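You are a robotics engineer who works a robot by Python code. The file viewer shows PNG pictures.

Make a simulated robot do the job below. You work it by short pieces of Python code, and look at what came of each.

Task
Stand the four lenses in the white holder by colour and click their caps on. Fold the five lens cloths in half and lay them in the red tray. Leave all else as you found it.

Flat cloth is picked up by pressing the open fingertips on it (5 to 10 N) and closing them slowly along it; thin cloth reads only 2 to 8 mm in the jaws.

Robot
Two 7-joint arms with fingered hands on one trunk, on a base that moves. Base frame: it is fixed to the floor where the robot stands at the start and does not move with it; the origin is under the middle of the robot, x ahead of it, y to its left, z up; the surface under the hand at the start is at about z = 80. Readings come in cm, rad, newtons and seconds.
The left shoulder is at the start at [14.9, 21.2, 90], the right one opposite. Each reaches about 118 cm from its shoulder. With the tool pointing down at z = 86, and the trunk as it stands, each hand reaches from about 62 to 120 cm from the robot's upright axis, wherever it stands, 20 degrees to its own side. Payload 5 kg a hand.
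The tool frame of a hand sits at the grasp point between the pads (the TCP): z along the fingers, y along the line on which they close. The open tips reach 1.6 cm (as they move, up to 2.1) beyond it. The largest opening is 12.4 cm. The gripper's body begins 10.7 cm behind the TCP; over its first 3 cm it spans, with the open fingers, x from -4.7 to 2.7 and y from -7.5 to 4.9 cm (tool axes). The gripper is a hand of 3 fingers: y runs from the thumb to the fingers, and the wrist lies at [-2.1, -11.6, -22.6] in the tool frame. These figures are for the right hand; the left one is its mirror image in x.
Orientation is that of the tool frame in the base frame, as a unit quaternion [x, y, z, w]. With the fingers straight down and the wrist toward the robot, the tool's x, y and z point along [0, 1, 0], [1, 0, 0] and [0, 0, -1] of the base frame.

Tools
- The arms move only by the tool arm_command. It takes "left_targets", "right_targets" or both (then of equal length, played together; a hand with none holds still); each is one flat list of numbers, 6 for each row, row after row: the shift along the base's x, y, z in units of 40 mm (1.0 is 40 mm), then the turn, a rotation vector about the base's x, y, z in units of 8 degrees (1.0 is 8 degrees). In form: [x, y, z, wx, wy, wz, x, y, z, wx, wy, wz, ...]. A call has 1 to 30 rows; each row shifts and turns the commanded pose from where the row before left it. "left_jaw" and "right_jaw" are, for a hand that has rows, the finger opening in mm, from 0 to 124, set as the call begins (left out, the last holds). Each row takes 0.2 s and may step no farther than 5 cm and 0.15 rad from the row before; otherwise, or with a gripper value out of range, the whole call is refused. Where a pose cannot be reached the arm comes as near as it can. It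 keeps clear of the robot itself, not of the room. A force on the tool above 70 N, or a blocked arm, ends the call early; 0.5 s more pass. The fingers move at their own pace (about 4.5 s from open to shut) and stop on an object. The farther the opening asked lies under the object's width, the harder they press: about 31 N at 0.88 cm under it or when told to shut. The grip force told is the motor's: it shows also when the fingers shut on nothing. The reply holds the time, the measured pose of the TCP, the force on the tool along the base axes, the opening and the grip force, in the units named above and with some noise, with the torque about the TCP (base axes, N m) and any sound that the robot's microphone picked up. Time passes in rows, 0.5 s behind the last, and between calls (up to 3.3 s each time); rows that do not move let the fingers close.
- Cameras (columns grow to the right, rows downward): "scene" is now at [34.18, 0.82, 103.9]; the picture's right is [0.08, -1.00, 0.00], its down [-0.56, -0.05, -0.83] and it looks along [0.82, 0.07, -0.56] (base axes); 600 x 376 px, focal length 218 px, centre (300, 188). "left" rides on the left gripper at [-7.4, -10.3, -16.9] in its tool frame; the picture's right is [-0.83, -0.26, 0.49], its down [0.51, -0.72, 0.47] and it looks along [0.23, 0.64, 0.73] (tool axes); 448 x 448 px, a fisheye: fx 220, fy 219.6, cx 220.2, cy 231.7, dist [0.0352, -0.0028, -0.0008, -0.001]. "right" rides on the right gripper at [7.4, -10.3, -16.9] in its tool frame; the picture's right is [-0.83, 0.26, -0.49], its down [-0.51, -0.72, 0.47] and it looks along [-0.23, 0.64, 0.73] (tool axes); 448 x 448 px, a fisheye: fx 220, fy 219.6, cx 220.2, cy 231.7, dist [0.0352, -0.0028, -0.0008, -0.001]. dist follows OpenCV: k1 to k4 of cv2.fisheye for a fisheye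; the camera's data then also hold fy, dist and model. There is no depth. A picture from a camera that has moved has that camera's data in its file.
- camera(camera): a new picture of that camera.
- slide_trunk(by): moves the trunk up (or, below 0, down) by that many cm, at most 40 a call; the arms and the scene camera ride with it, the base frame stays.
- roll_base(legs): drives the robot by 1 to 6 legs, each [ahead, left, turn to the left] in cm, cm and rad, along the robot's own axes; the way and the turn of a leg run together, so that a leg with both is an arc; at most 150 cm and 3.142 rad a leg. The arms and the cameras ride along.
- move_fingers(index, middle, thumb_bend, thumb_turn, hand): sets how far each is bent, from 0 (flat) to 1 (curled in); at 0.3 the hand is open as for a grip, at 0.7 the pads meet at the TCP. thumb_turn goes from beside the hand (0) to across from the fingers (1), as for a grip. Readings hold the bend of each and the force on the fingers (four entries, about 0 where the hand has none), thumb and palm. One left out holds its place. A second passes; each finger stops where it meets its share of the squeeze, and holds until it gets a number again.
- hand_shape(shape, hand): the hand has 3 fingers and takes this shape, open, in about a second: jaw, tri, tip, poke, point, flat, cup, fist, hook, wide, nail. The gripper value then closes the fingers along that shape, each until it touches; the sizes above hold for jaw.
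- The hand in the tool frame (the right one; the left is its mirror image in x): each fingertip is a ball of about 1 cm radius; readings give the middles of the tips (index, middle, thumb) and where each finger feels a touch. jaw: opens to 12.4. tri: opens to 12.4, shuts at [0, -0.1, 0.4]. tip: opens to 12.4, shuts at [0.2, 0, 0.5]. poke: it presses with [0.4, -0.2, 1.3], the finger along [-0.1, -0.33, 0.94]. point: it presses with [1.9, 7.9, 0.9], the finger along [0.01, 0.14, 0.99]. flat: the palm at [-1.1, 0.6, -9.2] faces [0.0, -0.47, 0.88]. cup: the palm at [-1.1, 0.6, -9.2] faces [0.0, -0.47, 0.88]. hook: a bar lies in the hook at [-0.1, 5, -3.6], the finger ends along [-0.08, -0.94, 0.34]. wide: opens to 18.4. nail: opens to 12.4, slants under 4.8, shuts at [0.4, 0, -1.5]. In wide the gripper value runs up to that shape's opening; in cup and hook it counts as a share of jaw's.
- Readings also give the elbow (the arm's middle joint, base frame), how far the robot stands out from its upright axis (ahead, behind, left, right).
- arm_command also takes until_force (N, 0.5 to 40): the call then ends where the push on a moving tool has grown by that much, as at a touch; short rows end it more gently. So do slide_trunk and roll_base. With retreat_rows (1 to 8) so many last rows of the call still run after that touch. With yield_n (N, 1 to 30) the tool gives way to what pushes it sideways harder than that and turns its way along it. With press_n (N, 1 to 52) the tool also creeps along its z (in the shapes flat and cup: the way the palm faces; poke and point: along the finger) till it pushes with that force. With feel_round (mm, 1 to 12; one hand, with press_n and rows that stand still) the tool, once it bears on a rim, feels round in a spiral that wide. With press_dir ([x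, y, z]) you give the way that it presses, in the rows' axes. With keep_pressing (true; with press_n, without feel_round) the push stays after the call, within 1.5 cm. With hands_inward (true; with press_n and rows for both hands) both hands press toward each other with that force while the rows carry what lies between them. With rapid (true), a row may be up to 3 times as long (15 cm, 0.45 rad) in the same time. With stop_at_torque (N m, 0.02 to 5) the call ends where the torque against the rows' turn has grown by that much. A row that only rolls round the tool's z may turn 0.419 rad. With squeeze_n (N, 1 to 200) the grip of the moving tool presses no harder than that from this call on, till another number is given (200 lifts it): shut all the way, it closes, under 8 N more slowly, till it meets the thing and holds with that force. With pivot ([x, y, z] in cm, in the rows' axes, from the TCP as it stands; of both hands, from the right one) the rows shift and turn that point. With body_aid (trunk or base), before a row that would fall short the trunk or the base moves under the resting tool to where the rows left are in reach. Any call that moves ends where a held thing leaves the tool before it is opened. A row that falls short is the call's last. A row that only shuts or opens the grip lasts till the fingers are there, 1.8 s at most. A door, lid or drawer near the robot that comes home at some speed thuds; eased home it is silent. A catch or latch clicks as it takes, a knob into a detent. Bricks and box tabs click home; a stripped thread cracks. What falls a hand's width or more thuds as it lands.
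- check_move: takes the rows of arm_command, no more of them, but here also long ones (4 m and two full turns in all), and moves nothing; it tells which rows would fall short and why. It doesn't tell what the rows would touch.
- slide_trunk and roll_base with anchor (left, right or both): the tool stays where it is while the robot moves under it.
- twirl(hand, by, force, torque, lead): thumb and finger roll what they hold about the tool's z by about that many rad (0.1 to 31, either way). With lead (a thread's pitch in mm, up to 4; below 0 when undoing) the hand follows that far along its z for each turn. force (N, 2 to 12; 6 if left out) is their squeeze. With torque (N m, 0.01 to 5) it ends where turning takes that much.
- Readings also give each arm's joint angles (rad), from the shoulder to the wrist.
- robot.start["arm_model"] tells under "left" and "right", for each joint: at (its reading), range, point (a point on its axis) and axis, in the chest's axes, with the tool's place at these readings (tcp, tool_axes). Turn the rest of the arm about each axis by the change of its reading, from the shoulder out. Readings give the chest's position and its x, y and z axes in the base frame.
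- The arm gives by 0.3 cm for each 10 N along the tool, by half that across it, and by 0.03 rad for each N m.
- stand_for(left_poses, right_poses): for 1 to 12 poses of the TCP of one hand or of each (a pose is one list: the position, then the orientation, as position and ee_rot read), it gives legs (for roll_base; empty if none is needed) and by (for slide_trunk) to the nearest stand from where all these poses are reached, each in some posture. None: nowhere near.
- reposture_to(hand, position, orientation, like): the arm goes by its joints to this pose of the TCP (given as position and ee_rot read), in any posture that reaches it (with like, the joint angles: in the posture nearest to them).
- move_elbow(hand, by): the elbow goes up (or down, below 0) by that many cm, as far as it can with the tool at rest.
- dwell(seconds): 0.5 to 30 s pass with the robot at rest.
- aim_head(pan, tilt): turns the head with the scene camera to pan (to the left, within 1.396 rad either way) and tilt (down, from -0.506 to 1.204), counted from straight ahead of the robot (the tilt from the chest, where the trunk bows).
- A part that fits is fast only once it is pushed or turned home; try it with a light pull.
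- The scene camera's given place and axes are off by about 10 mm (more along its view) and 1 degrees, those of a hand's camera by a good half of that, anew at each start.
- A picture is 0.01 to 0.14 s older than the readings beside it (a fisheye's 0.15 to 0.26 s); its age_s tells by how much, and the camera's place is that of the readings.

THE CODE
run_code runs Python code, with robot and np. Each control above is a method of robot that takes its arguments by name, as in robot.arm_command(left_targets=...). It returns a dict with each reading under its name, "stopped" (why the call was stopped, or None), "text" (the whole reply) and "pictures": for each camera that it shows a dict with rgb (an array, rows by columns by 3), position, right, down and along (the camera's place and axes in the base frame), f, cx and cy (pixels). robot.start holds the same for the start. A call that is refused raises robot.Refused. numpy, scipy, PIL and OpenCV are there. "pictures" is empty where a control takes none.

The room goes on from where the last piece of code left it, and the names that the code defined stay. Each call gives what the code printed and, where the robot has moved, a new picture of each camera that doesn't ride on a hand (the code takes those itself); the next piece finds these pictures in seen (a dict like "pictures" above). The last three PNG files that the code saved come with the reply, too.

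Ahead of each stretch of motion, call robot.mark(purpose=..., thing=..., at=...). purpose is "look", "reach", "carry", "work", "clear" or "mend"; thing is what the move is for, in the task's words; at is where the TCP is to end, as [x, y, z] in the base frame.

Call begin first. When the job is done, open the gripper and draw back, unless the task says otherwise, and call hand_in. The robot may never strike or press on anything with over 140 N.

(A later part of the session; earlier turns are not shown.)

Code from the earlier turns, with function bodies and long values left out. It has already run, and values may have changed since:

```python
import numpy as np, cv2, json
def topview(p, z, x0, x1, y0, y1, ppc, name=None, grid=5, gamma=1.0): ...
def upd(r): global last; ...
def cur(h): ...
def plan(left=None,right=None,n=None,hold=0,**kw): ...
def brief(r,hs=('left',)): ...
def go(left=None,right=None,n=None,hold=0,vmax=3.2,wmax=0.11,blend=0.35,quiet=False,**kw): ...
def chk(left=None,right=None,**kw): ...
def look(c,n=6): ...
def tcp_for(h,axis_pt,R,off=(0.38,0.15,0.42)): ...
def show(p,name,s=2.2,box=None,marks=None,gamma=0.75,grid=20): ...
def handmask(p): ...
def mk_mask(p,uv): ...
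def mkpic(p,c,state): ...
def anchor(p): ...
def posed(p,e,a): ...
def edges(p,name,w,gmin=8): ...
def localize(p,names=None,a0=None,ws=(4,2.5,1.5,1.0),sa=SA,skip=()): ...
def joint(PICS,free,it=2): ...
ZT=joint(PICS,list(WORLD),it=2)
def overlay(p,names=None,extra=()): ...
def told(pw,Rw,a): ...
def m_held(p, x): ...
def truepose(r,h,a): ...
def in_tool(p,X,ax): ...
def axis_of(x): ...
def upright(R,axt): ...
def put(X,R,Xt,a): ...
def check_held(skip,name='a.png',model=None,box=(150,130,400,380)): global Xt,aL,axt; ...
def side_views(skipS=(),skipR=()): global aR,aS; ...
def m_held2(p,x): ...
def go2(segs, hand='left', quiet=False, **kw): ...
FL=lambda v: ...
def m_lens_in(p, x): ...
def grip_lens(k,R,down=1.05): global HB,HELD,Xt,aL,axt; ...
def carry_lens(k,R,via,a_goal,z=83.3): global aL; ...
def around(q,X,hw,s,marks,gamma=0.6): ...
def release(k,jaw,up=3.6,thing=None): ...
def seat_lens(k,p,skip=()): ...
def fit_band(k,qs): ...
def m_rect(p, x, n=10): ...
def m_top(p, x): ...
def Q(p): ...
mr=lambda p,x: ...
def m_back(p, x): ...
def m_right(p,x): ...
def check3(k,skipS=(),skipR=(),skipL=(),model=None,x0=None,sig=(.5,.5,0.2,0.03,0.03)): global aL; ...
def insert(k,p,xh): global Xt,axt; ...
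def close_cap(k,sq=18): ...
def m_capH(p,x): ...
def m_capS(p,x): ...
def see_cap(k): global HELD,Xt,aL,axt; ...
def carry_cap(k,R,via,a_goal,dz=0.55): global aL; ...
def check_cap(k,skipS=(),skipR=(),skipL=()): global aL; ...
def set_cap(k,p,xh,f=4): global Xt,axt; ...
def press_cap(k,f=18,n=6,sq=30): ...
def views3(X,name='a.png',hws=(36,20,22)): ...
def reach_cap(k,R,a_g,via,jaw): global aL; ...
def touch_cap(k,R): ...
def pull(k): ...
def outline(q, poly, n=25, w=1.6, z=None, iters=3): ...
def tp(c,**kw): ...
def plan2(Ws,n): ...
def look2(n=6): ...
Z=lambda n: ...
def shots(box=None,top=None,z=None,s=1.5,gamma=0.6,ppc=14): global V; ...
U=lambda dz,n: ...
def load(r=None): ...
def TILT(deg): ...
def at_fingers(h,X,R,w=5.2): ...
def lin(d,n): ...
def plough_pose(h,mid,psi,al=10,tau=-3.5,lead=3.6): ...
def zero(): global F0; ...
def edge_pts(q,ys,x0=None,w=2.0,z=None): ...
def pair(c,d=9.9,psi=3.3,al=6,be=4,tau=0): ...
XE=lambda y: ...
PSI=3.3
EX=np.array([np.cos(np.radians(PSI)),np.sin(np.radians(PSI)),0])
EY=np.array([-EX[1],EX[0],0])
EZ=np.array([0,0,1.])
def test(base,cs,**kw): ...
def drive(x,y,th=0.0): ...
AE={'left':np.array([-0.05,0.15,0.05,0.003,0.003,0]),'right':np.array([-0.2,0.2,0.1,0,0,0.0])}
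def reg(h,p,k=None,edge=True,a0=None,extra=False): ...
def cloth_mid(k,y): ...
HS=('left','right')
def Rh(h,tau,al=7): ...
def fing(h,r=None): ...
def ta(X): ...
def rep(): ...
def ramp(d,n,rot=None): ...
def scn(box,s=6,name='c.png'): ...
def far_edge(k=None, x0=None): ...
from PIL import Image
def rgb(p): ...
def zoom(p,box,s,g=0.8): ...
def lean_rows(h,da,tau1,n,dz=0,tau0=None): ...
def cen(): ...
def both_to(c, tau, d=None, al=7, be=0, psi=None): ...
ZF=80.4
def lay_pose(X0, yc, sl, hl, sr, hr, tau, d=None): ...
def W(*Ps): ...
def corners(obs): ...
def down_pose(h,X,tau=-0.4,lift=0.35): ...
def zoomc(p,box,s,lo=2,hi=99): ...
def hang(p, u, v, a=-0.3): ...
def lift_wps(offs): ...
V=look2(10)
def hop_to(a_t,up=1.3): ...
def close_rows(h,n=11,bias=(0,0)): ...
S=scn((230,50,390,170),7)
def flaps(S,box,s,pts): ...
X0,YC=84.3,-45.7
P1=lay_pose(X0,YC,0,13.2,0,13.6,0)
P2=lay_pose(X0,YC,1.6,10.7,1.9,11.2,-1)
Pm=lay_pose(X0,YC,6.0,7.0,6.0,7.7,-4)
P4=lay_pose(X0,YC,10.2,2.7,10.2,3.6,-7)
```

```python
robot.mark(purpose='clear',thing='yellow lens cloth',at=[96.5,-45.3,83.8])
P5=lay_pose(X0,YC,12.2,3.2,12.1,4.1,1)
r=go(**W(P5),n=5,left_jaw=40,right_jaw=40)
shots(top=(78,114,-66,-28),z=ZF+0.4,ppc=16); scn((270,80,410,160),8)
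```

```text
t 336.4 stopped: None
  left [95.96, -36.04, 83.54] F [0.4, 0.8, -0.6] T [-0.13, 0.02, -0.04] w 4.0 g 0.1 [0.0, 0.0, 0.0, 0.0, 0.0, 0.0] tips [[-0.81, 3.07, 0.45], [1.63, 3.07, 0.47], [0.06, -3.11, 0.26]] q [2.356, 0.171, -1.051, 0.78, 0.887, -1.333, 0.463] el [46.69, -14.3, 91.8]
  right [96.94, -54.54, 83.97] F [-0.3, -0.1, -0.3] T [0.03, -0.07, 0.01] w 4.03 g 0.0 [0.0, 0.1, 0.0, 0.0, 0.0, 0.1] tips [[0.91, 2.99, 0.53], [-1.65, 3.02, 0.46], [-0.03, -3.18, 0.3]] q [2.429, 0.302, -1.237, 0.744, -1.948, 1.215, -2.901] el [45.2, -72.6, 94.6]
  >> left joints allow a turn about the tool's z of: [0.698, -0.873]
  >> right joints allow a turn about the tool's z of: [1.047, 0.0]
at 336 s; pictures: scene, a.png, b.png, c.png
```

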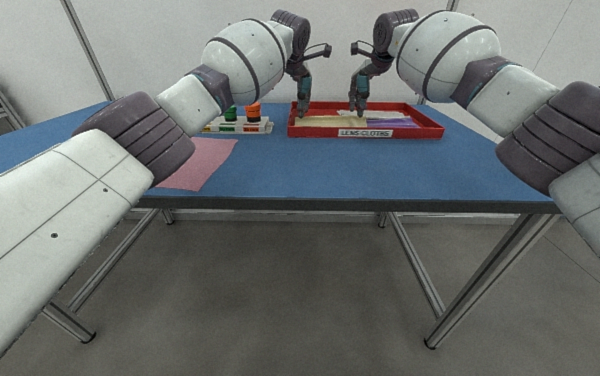

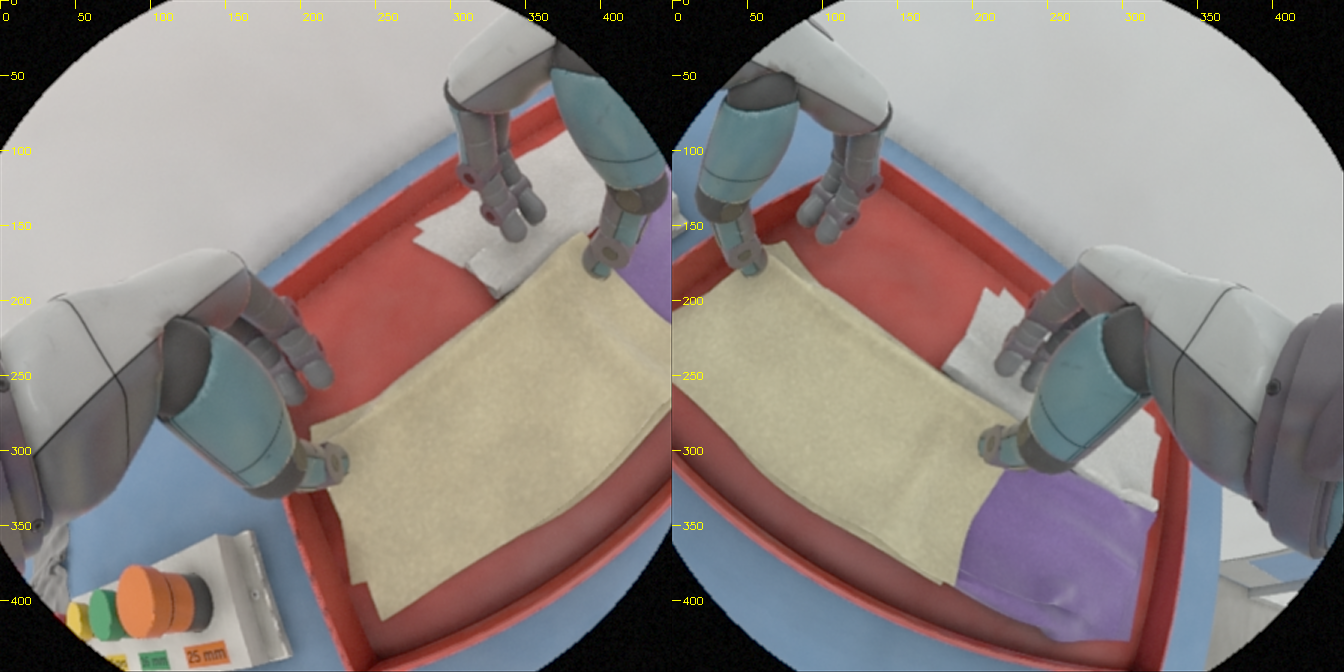

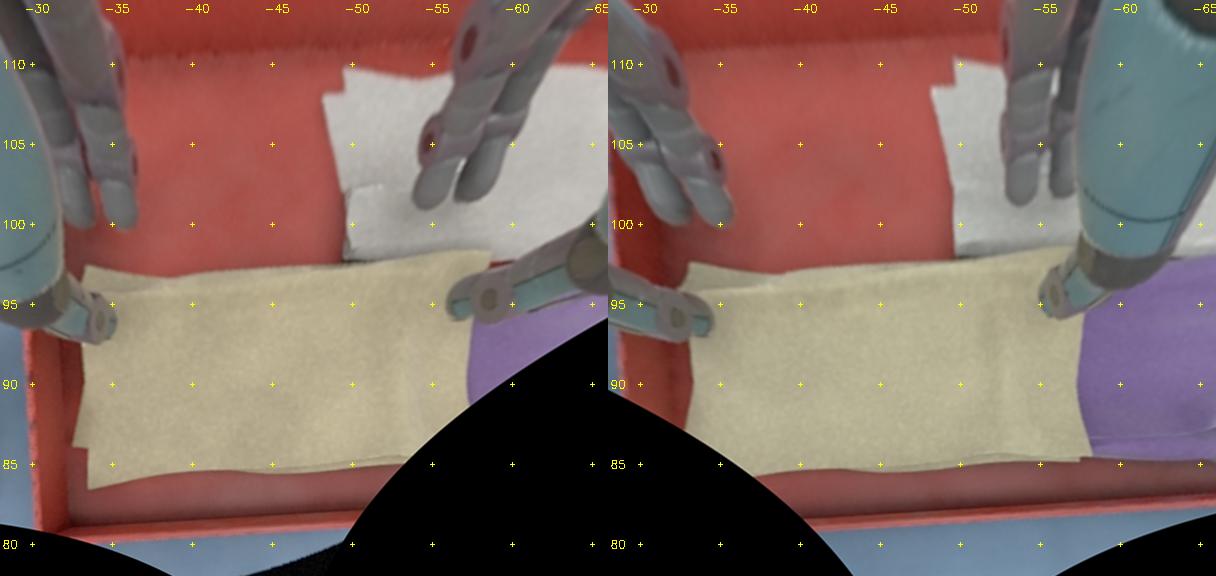

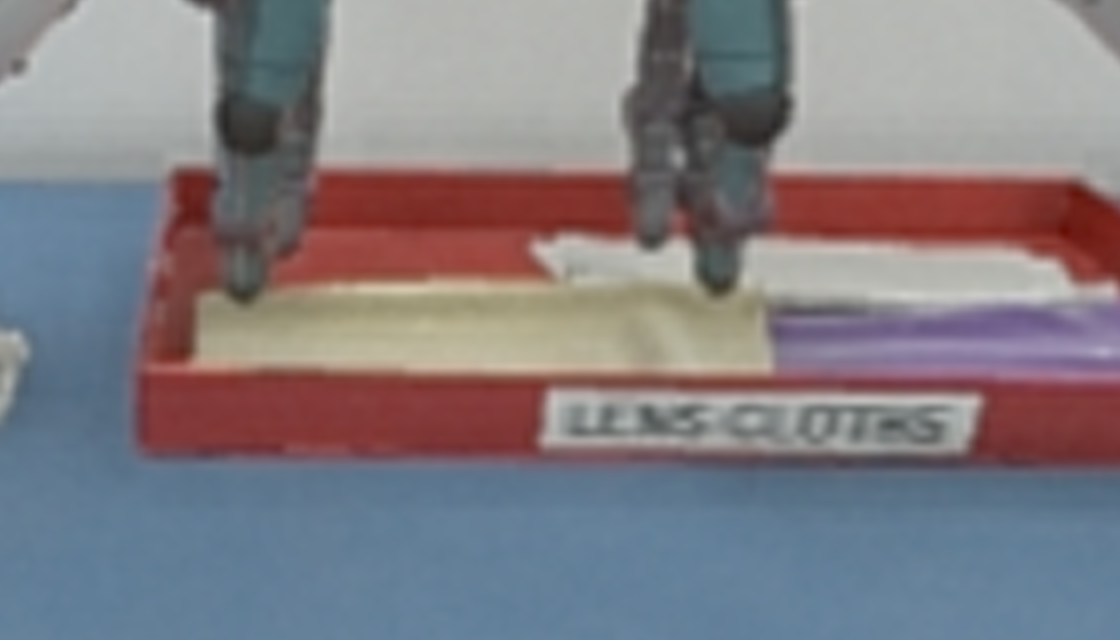

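```python
robot.mark(purpose='reach',thing='pink lens cloth',at=[61.3,-5.4,81.5])
Pu=pair([95,-45.2,89],d=9.5,psi=PSI,al=7,be=0,tau=1); Pw=pair([82,-43.5,90],d=9.6,psi=PSI,al=7,be=0,tau=1.5); Pv=pair([74,-35,88],d=9.6,psi=PSI,al=7,be=0,tau=1.5)
r=go(**W(Pu,Pw,Pv),left_jaw=44,right_jaw=44,vmax=3.6,quiet=True)
r=drive(-29,-11)
shots()
A={h:reg(h,V[h],'pink') for h in HS}
ims=[topview(Q(V[h]),ZT+0.1,44,82,-23,13,16,gamma=0.9) for h in HS]
Image.fromarray(np.hstack(ims)).save('b.png')
```

```text
t 342.6 stopped: None
  left [60.28, 3.62, 87.98] F [-0.1, 0.4, -0.3] T [-0.07, -0.05, -0.02] w 4.42 g 0.2 [0.0, 0.1, 0.1, 0.0, 0.0, 0.1] tips [[-0.88, 3.21, 0.55], [1.52, 3.08, 0.5], [0.1, -3.32, 0.32]] q [2.253, 0.665, -0.976, 1.714, 1.012, -1.669, 0.78] el [25.51, 36.9, 87.81]
  right [61.29, -15.6, 88.03] F [-0.5, 0.4, -0.5] T [-0.03, -0.13, -0.04] w 4.37 g 0.0 [0.1, 0.0, 0.0, 0.0, 0.1, 0.0] tips [[0.89, 3.17, 0.54], [-1.58, 3.21, 0.51], [-0.02, -3.31, 0.33]] q [2.438, 0.553, -1.246, 1.628, -1.998, 1.494, -2.297] el [27.79, -54.9, 94.51]
[-29.21, -11.31, -0.009] [99.0, 30.0, 58.0, 53.0]
left a [0.12 0.16 0.06] n 122 med 0.03900000000000001
right a [ 0.12 -0.27  0.38] n 122 med 0.072
at 343 s; pictures: scene, a.png, b.png
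```

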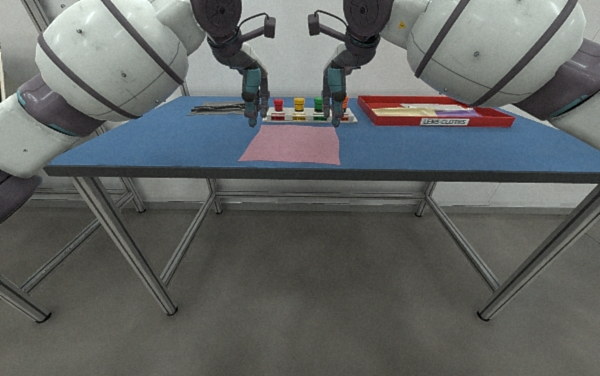

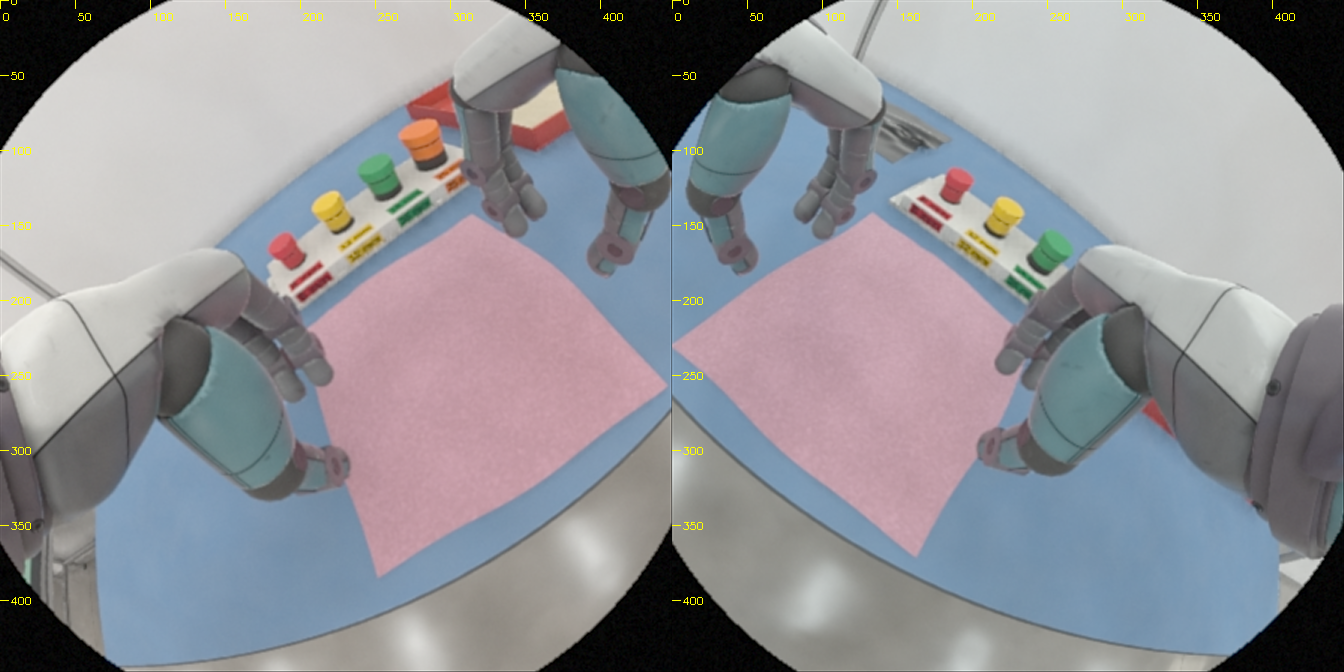

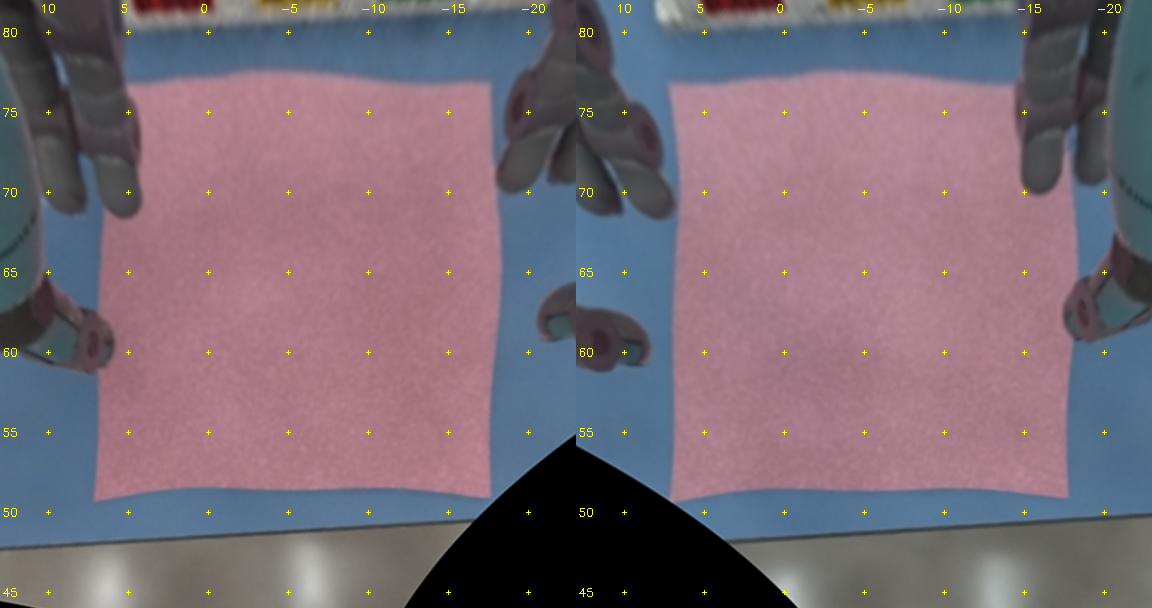

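```python
AE['left'][:3]=[0.12,0.16,0.1]; AE['right'][:3]=[0.12,-0.27,0.42]
T={'left':down_pose('left',(64.45,3.85),tau=1.0,lift=0.4),'right':down_pose('right',(64.45,-15.25),tau=0.7,lift=0.4)}
r=go(left=[T['left']],right=[T['right']],vmax=2.2,quiet=True)
zero()
robot.mark(purpose='work',thing='pink lens cloth',at=[51.7,-6.3,81.4])
r=upd(robot.arm_command(left_targets=Z(3)+ramp(-10.1*EX,20),right_targets=Z(3)+ramp(-9.0*EX,20),press_n=5.5,press_dir=[0,0,-1])); brief(r,HS); rep(); load()
shots(top=(40,78,-24,12),ppc=16,gamma=0.9); S=scn((200,120,380,220),7)
```

```text
t 349.2 stopped: None
  left [51.01, 2.92, 81.41] F [1.7, 0.6, 3.1] T [-0.04, -0.18, -0.05] w 4.76 g 9.5 [0.0, 0.0, 0.0, 0.1, 0.0, 0.1] tips [[-0.88, 3.21, 0.55], [1.61, 3.26, 0.49], [-0.03, -3.57, 0.41]] q [2.103, 0.766, -0.932, 2.018, 0.991, -1.712, 0.942] el [21.81, 40.9, 82.79]
  right [52.19, -15.79, 81.21] F [1.2, -0.5, 3.1] T [-0.1, -0.2, -0.05] w 4.63 g 7.6 [0.0, 0.1, 0.0, 0.0, 0.0, 0.1] tips [[0.89, 3.17, 0.54], [-1.63, 3.36, 0.51], [-0.03, -3.89, 0.49]] q [2.349, 0.665, -1.262, 1.936, -2.051, 1.522, -2.119] el [25.18, -59.5, 90.71]
  >> left joints allow a turn about the tool's z of: [3.665, -2.094]
  >> right joints allow a turn about the tool's z of: [5.411, -0.698]
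   left edge dist/height  index 5.84 0.98  middle 6.20 1.05  thumb -0.78 0.97 y [2.  4.5 3.3]
   right edge dist/height  index 5.87 1.10  middle 6.37 1.14  thumb -1.02 1.01 y [-14.6 -17.1 -16.8]
   left F [1.6 0.1 3.1] centre of pressure x,y 5.1 1.2
   right F [ 1.6 -0.7  3.2] centre of pressure x,y 3.1 -2.2
at 351 s; pictures: scene, a.png, b.png, c.png
```

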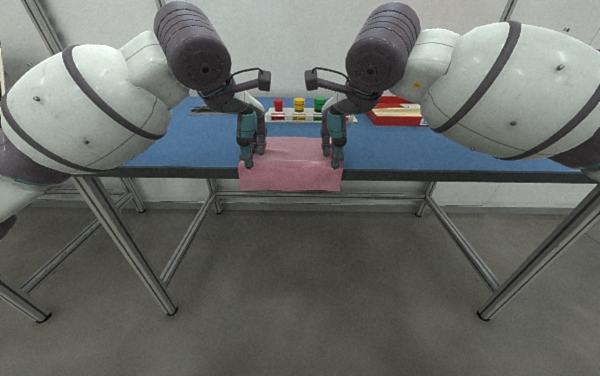

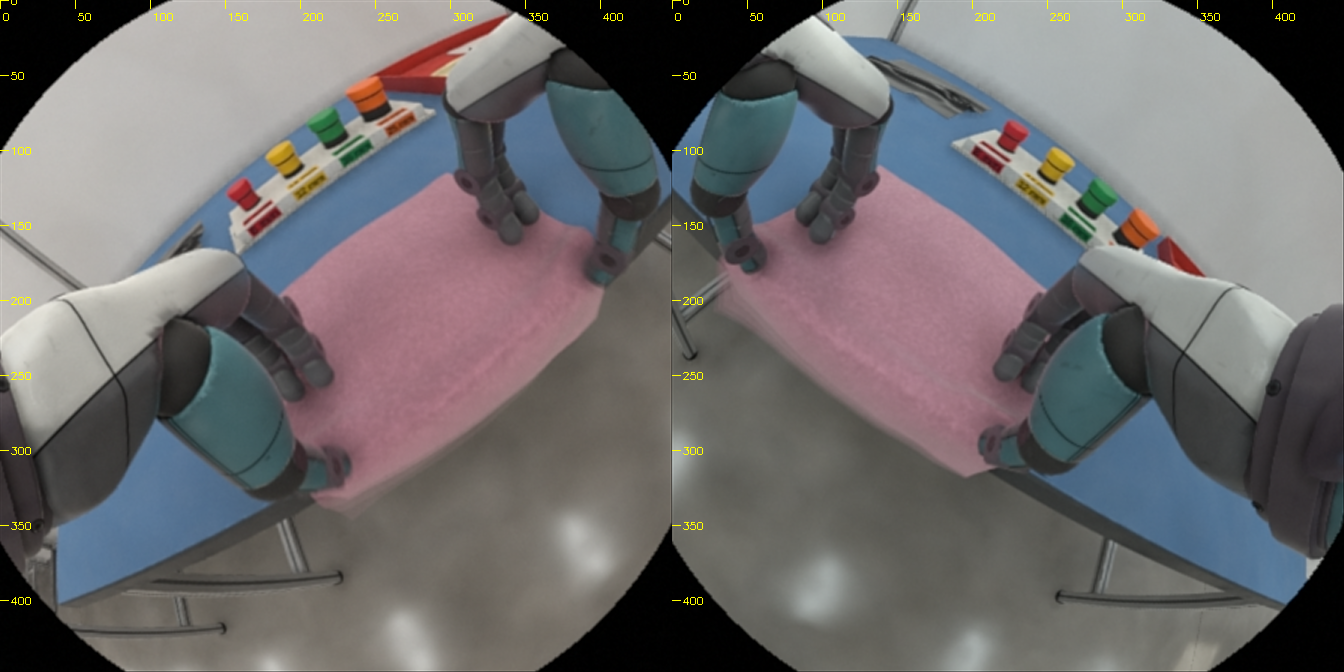

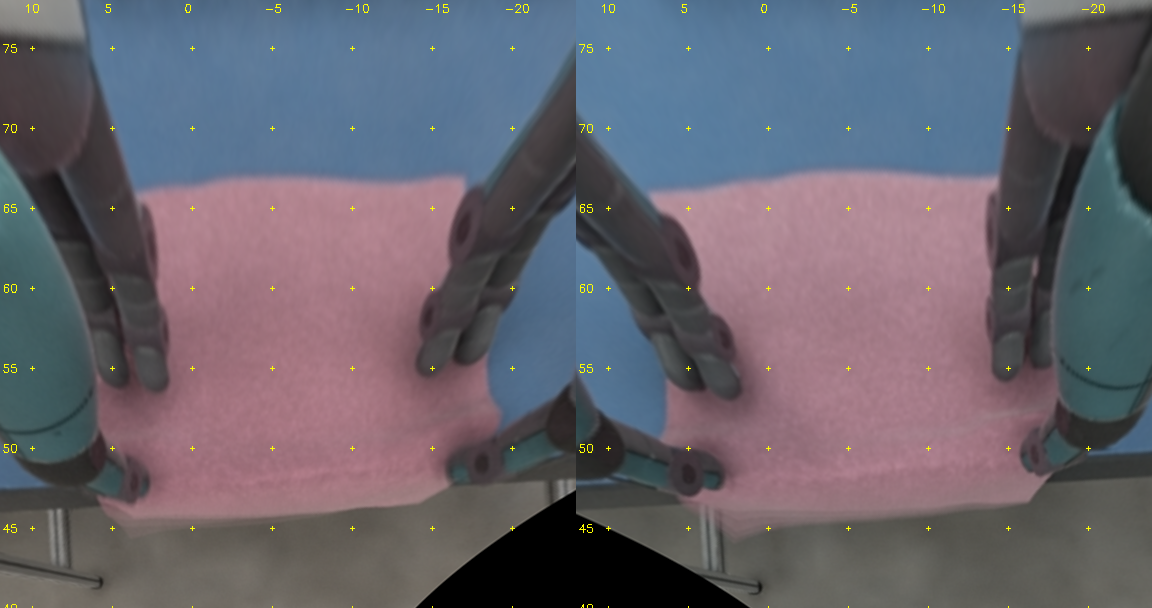

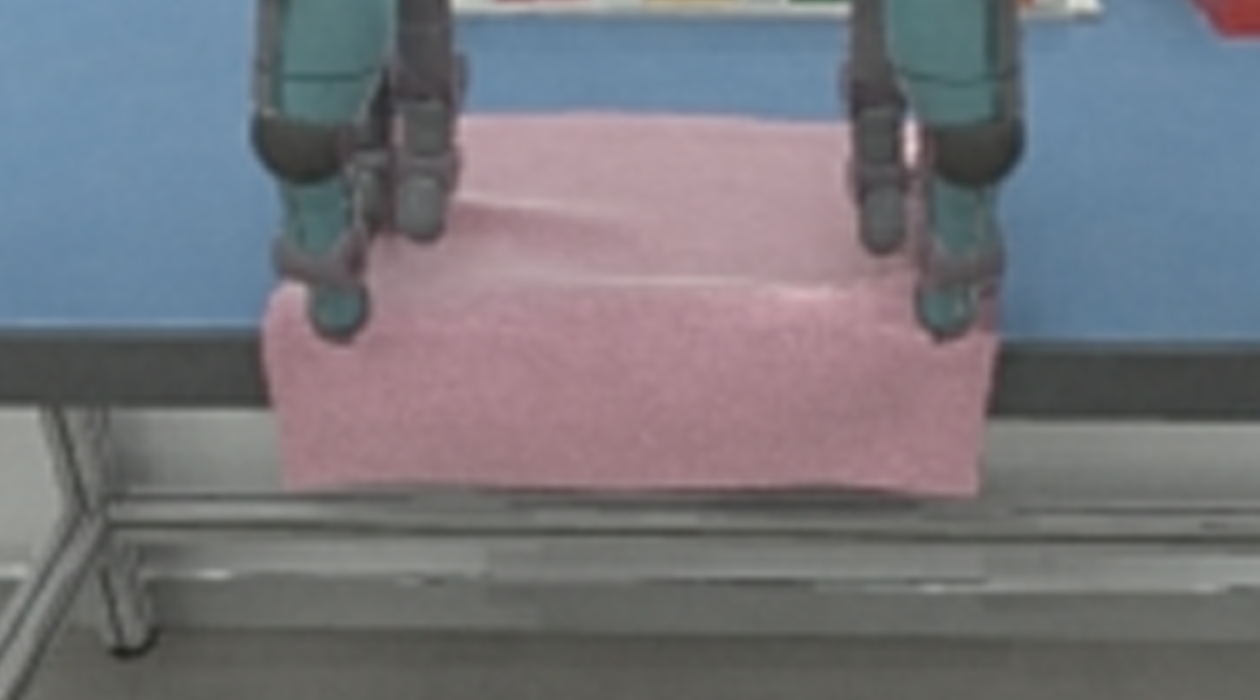

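```python
def hop_to(a_t,up=1.5,tau={'left':1.0,'right':0.7}):
    o={}
    for h in HS:
        p,R=cur(h); Fg=fing(h)[0]; X=Fg+(a_t[h]-ta(Fg))*EX
        pt,Rt=down_pose(h,X,tau=tau[h],lift=0.55)
        o[h]=[(p+up*EZ+0.05*(pt-p),R),(pt+(up-0.6)*EZ-0.15*(pt-p),Rt),(pt,Rt)]
    return o
H=hop_to({'left':9.4,'right':8.95})
r=go(**H,n=6,quiet=True); rep()
if not r['stopped']:
    zero()
    r=upd(robot.arm_command(left_targets=Z(3)+ramp(-4.9*EX,10),right_targets=Z(3)+ramp(-4.45*EX,10),press_n=5.5,press_dir=[0,0,-1])); brief(r,HS); rep(); load()
shots(top=(40,78,-24,12),ppc=16,gamma=0.9); S=scn((200,120,380,240),7)
```

```text
left edge dist/height  index 9.27 1.59  middle 9.62 1.72  thumb 3.02 1.69 y [2.3 4.7 3.5]
   right edge dist/height  index 8.55 1.44  middle 8.91 1.44  thumb 2.39 1.60 y [-14.4 -16.8 -16.4]
t 355.7 stopped: None
  left [49.6, 2.9, 81.4] F [3.3, 1.0, 5.3] T [0.01, -0.21, -0.05] w 4.63 g 0.1 [0.0, 0.0, 0.0, 0.0, 0.1, 0.1] tips [[-0.83, 3.07, 0.5], [1.48, 3.31, 0.55], [-0.04, -3.21, 0.3]] q [2.082, 0.77, -0.908, 2.054, 0.991, -1.737, 0.956] el [21.5, 41.11, 82.21]
  right [50.7, -15.84, 81.21] F [3.5, 2.2, 7.1] T [-0.16, -0.23, 0.04] w 4.68 g 0.1 [0.0, 0.0, 0.0, 0.0, 0.0, 0.1] tips [[0.87, 3.02, 0.43], [-1.48, 3.42, 0.49], [0.03, -3.32, 0.32]] q [2.346, 0.677, -1.253, 1.974, -2.046, 1.538, -2.098] el [24.91, -59.89, 90.58]
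  >> left joints allow a turn about the tool's z of: [3.84, -2.094]
  >> right joints allow a turn about the tool's z of: [5.411, -0.698]
   left edge dist/height  index 4.30 1.02  middle 4.82 0.97  thumb -1.84 1.08 y [2.  4.3 3.2]
   right edge dist/height  index 4.23 1.20  middle 4.93 1.15  thumb -1.95 1.20 y [-14.7 -16.9 -16.7]
   left F [3.5 0.5 5.6] centre of pressure x,y 1.6 1.5
   right F [4.1 2.  7.2] centre of pressure x,y 0.9 -2.1
at 356 s; pictures: scene, a.png, b.png, c.png
```

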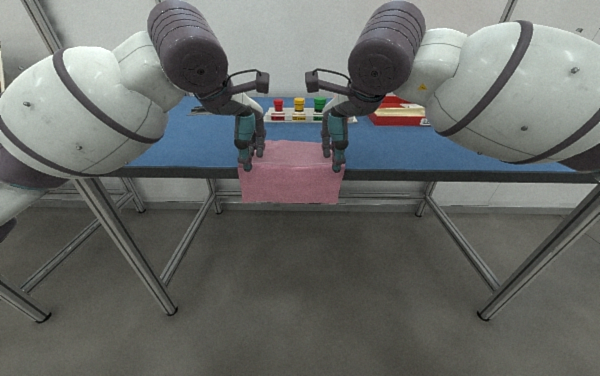

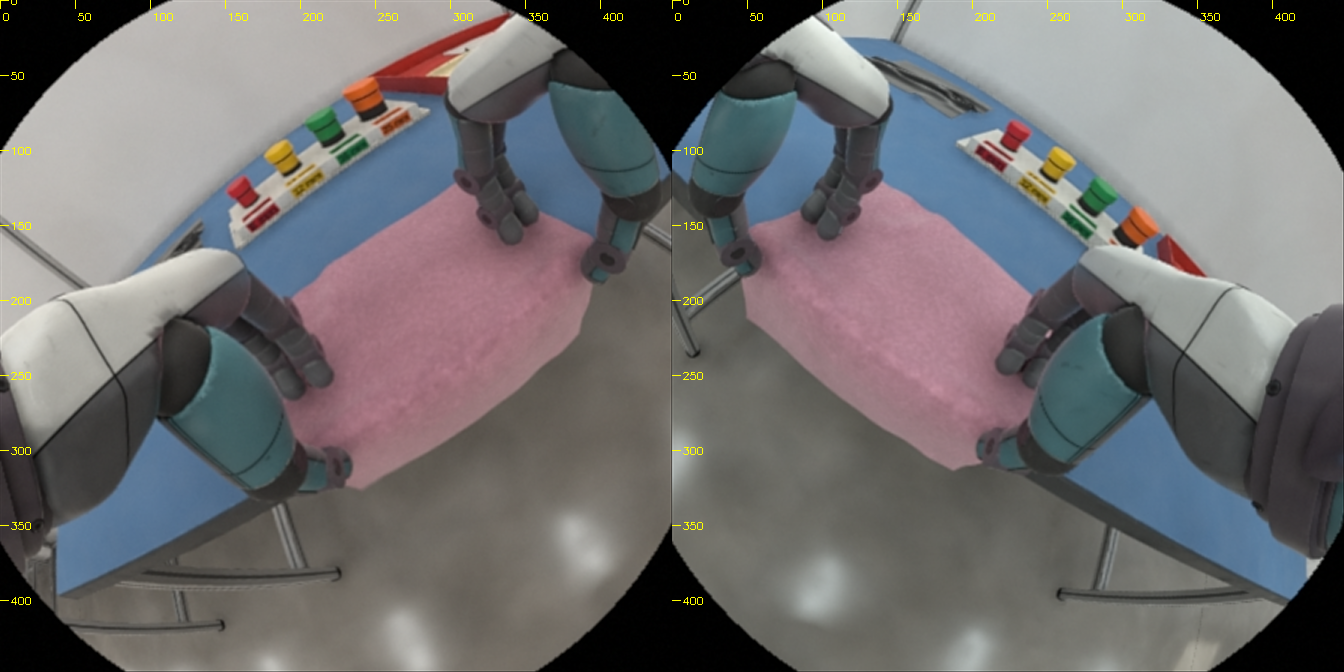

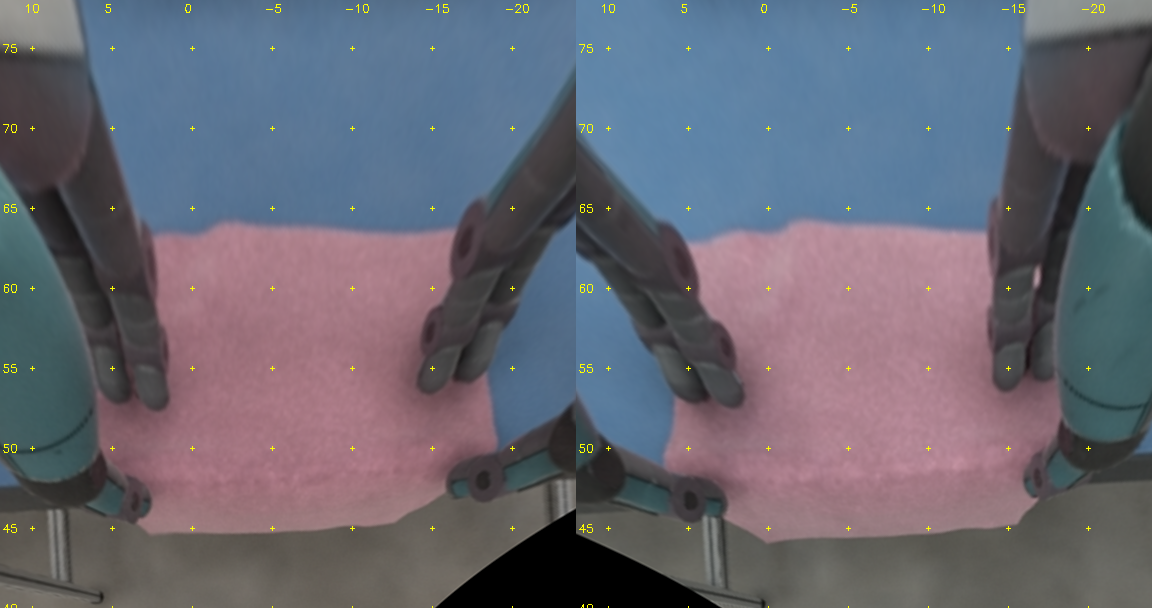

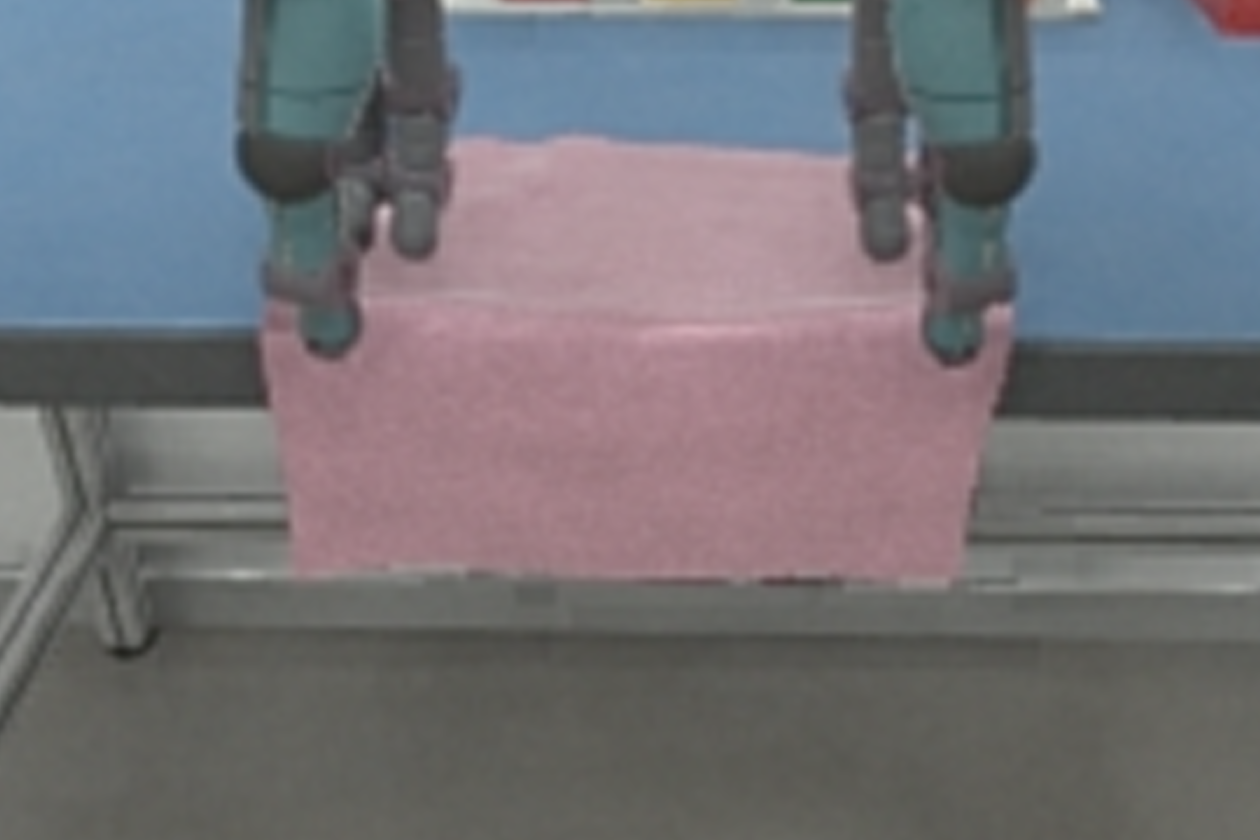

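```python
r=upd(robot.arm_command(left_targets=ramp(-1.85*EX,5),right_targets=ramp(-1.25*EX,5),press_n=5.5,press_dir=[0,0,-1])); rep()
shots(top=(40,78,-24,12),ppc=16,gamma=0.9)
a={h+'_targets':lean_rows(h,4.35-ta(fing(h)[0]),30,9,dz=0.12) for h in HS}
r=upd(robot.arm_command(**a,press_n=3,press_dir=[0,0,-1])); brief(r,HS); rep(); load()
shots(); S=scn((200,120,380,240),7)
```

```text
left edge dist/height  index 2.64 1.05  middle 2.63 1.15  thumb -3.75 1.08 y [2.  4.3 3.1]
   right edge dist/height  index 3.08 1.07  middle 3.23 1.24  thumb -3.27 1.17 y [-14.8 -17.2 -16.8]
t 360.6 stopped: None
  left [49.51, 2.81, 79.88] F [-1.2, 0.2, 0.9] T [-0.03, 0.08, -0.03] w 4.58 g 0.0 [0.0, 0.0, 0.0, 0.1, 0.0, 0.0] tips [[-0.8, 3.15, 0.51], [1.5, 3.26, 0.53], [-0.04, -3.21, 0.3]] q [1.927, 0.874, -0.969, 2.325, 0.44, -1.534, 1.073] el [16.8, 44.61, 77.99]
  right [50.62, -15.81, 79.68] F [-4.4, 0.3, 1.9] T [-0.03, 0.01, -0.08] w 4.6 g 0.1 [0.1, 0.0, 0.0, 0.0, 0.1, 0.0] tips [[0.7, 3.13, 0.55], [-1.44, 3.22, 0.52], [0.05, -3.39, 0.28]] q [2.234, 0.77, -1.339, 2.251, -2.669, 1.426, -1.894] el [22.01, -63.41, 86.31]
  >> left joints allow a turn about the tool's z of: [4.363, -1.571]
  >> right joints allow a turn about the tool's z of: [5.236, -0.873]
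   left edge dist/height  index 4.15 0.96  middle 4.49 1.14  thumb -1.39 -1.89 y [2.  4.3 3.2]
   right edge dist/height  index 4.16 1.05  middle 4.45 1.26  thumb -1.54 -1.85 y [-14.8 -16.9 -16.6]
   left F [-1.  -0.3  1.2] centre of pressure x,y -11.3 4.5
   right F [-3.8  0.1  2. ] centre of pressure x,y -3.3 0.4
at 362 s; pictures: scene, b.png, a.png, c.png
```

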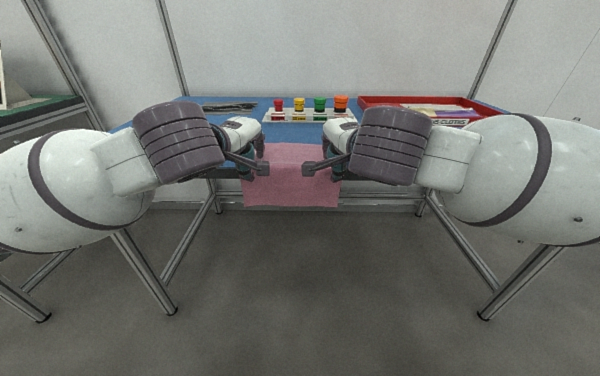

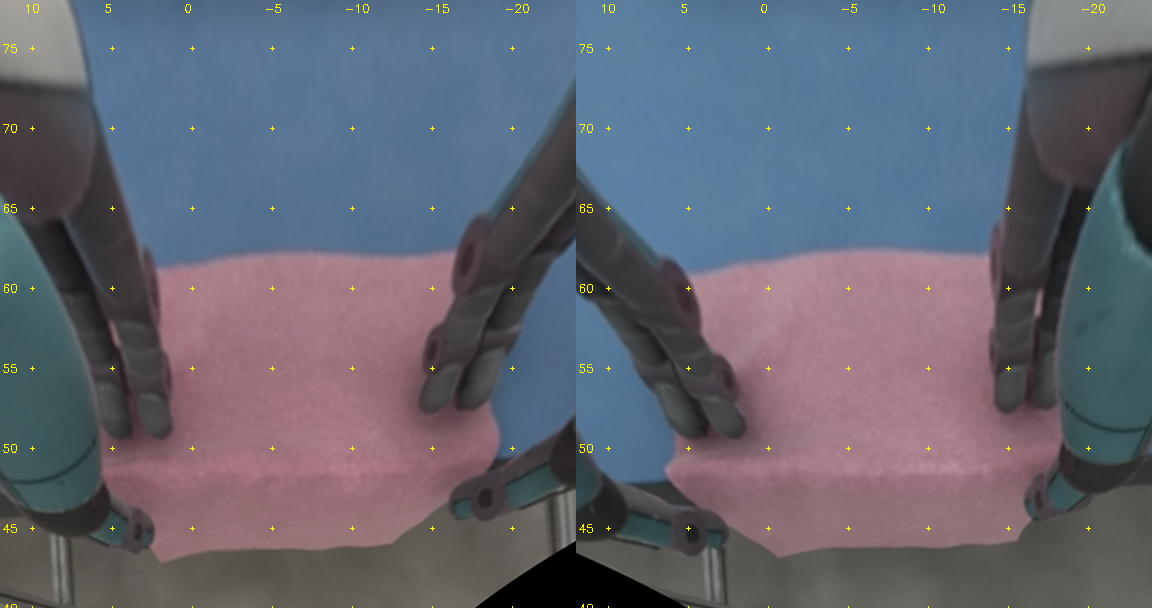

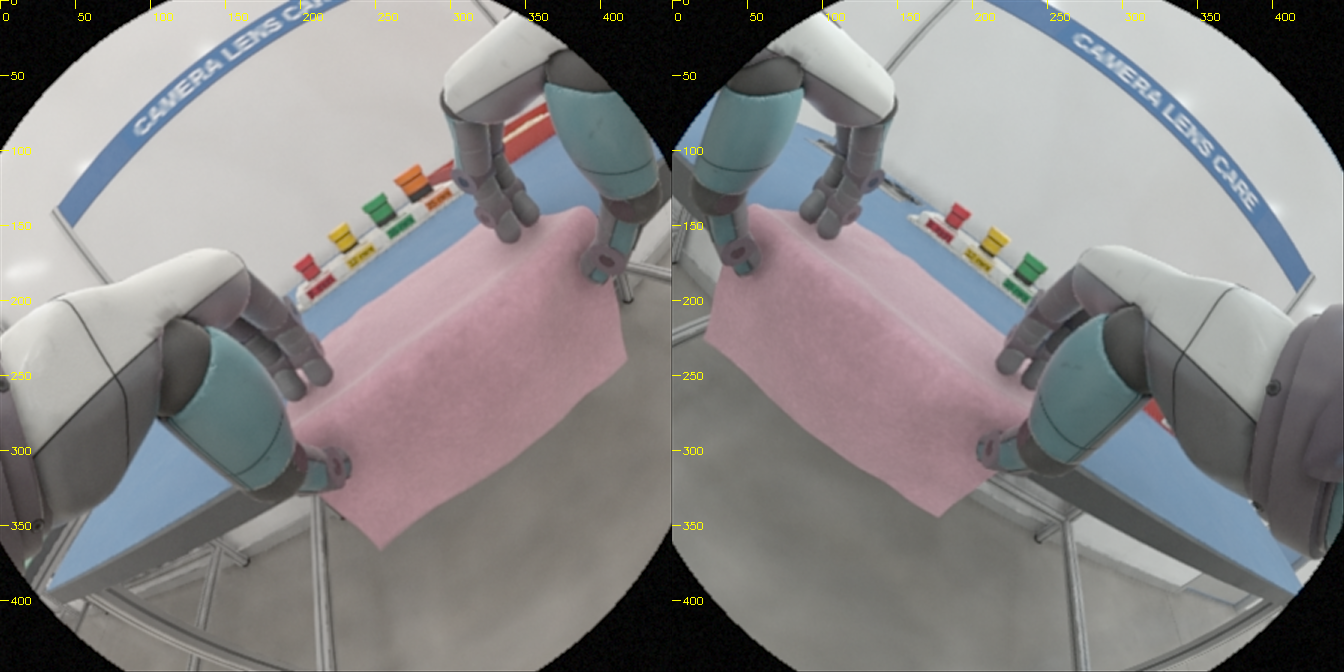

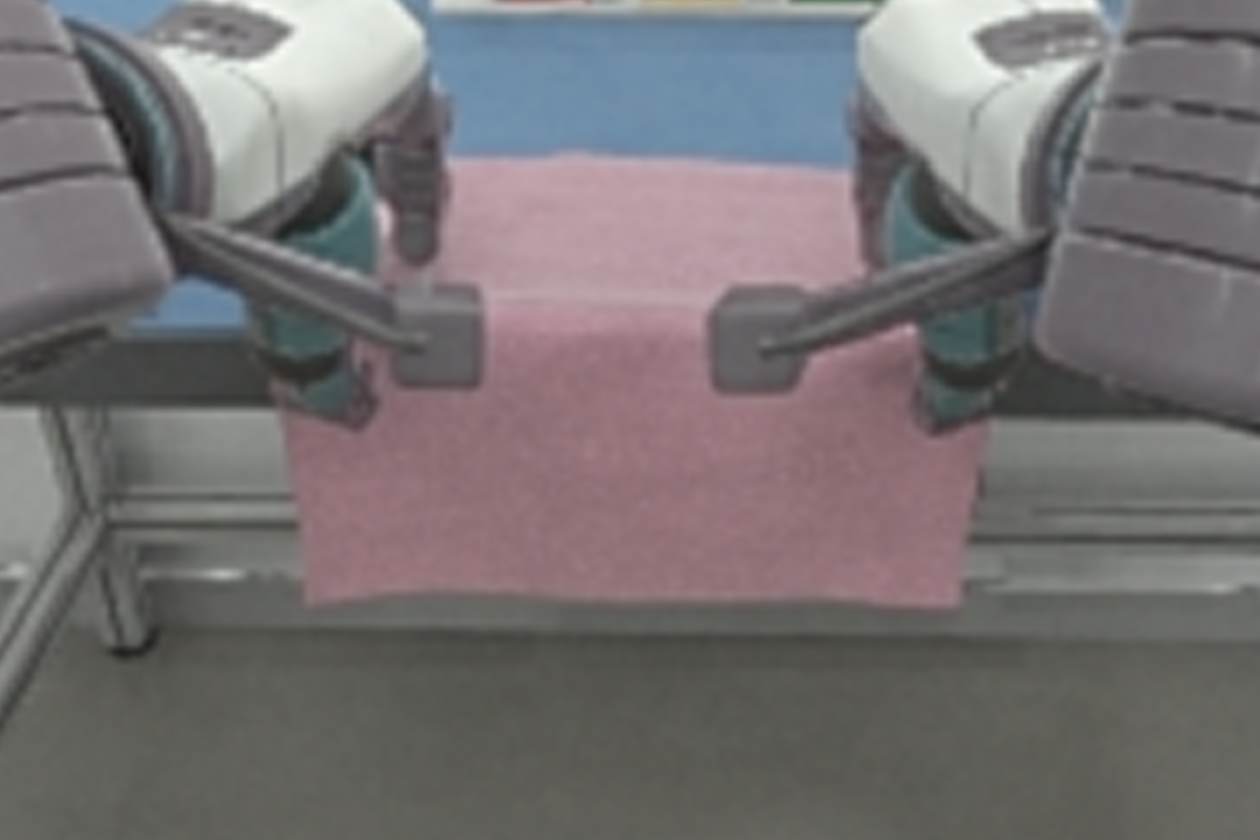

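```python
r=upd(robot.arm_command(left_targets=close_rows('left'),right_targets=close_rows('right'),left_jaw=0,right_jaw=0,squeeze_n=12)); brief(r,HS); rep()
shots()
```

```text
left shift -1.96 1.04
right shift -1.88 0.97
t 367.4 stopped: None
  left [47.64, 2.7, 80.89] F [-1.4, -0.2, 3.2] T [-0.06, -0.02, -0.03] w 0.57 g 11.8 [0.0, 0.0, 0.1, 0.1, 0.0, 0.0] tips [[-0.82, 0.77, 0.41], [1.58, 0.89, 0.42], [0.05, -1.11, 0.14]] q [1.932, 0.878, -0.951, 2.37, 0.456, -1.576, 1.082] el [16.7, 44.73, 78.29]
  right [48.84, -16.01, 80.72] F [0.2, 0.1, 3.9] T [-0.06, -0.1, -0.08] w 0.39 g 12.0 [0.0, 0.1, 0.1, 0.0, 0.0, 0.0] tips [[0.94, 0.63, 0.44], [-1.54, 0.73, 0.39], [0.1, -1.26, 0.22]] q [2.246, 0.778, -1.325, 2.295, -2.649, 1.464, -1.885] el [21.81, -63.7, 86.8]
  >> left joints allow a turn about the tool's z of: [4.363, -0.524]
  >> right joints allow a turn about the tool's z of: [5.061, -0.873]
   left edge dist/height  index 0.16 0.91  middle 0.51 1.11  thumb -1.51 0.28 y [2.  4.4 3. ]
   right edge dist/height  index 0.14 0.96  middle 0.45 1.21  thumb -1.52 0.28 y [-15.2 -17.7 -16.4]
at 368 s; pictures: scene, a.png
```

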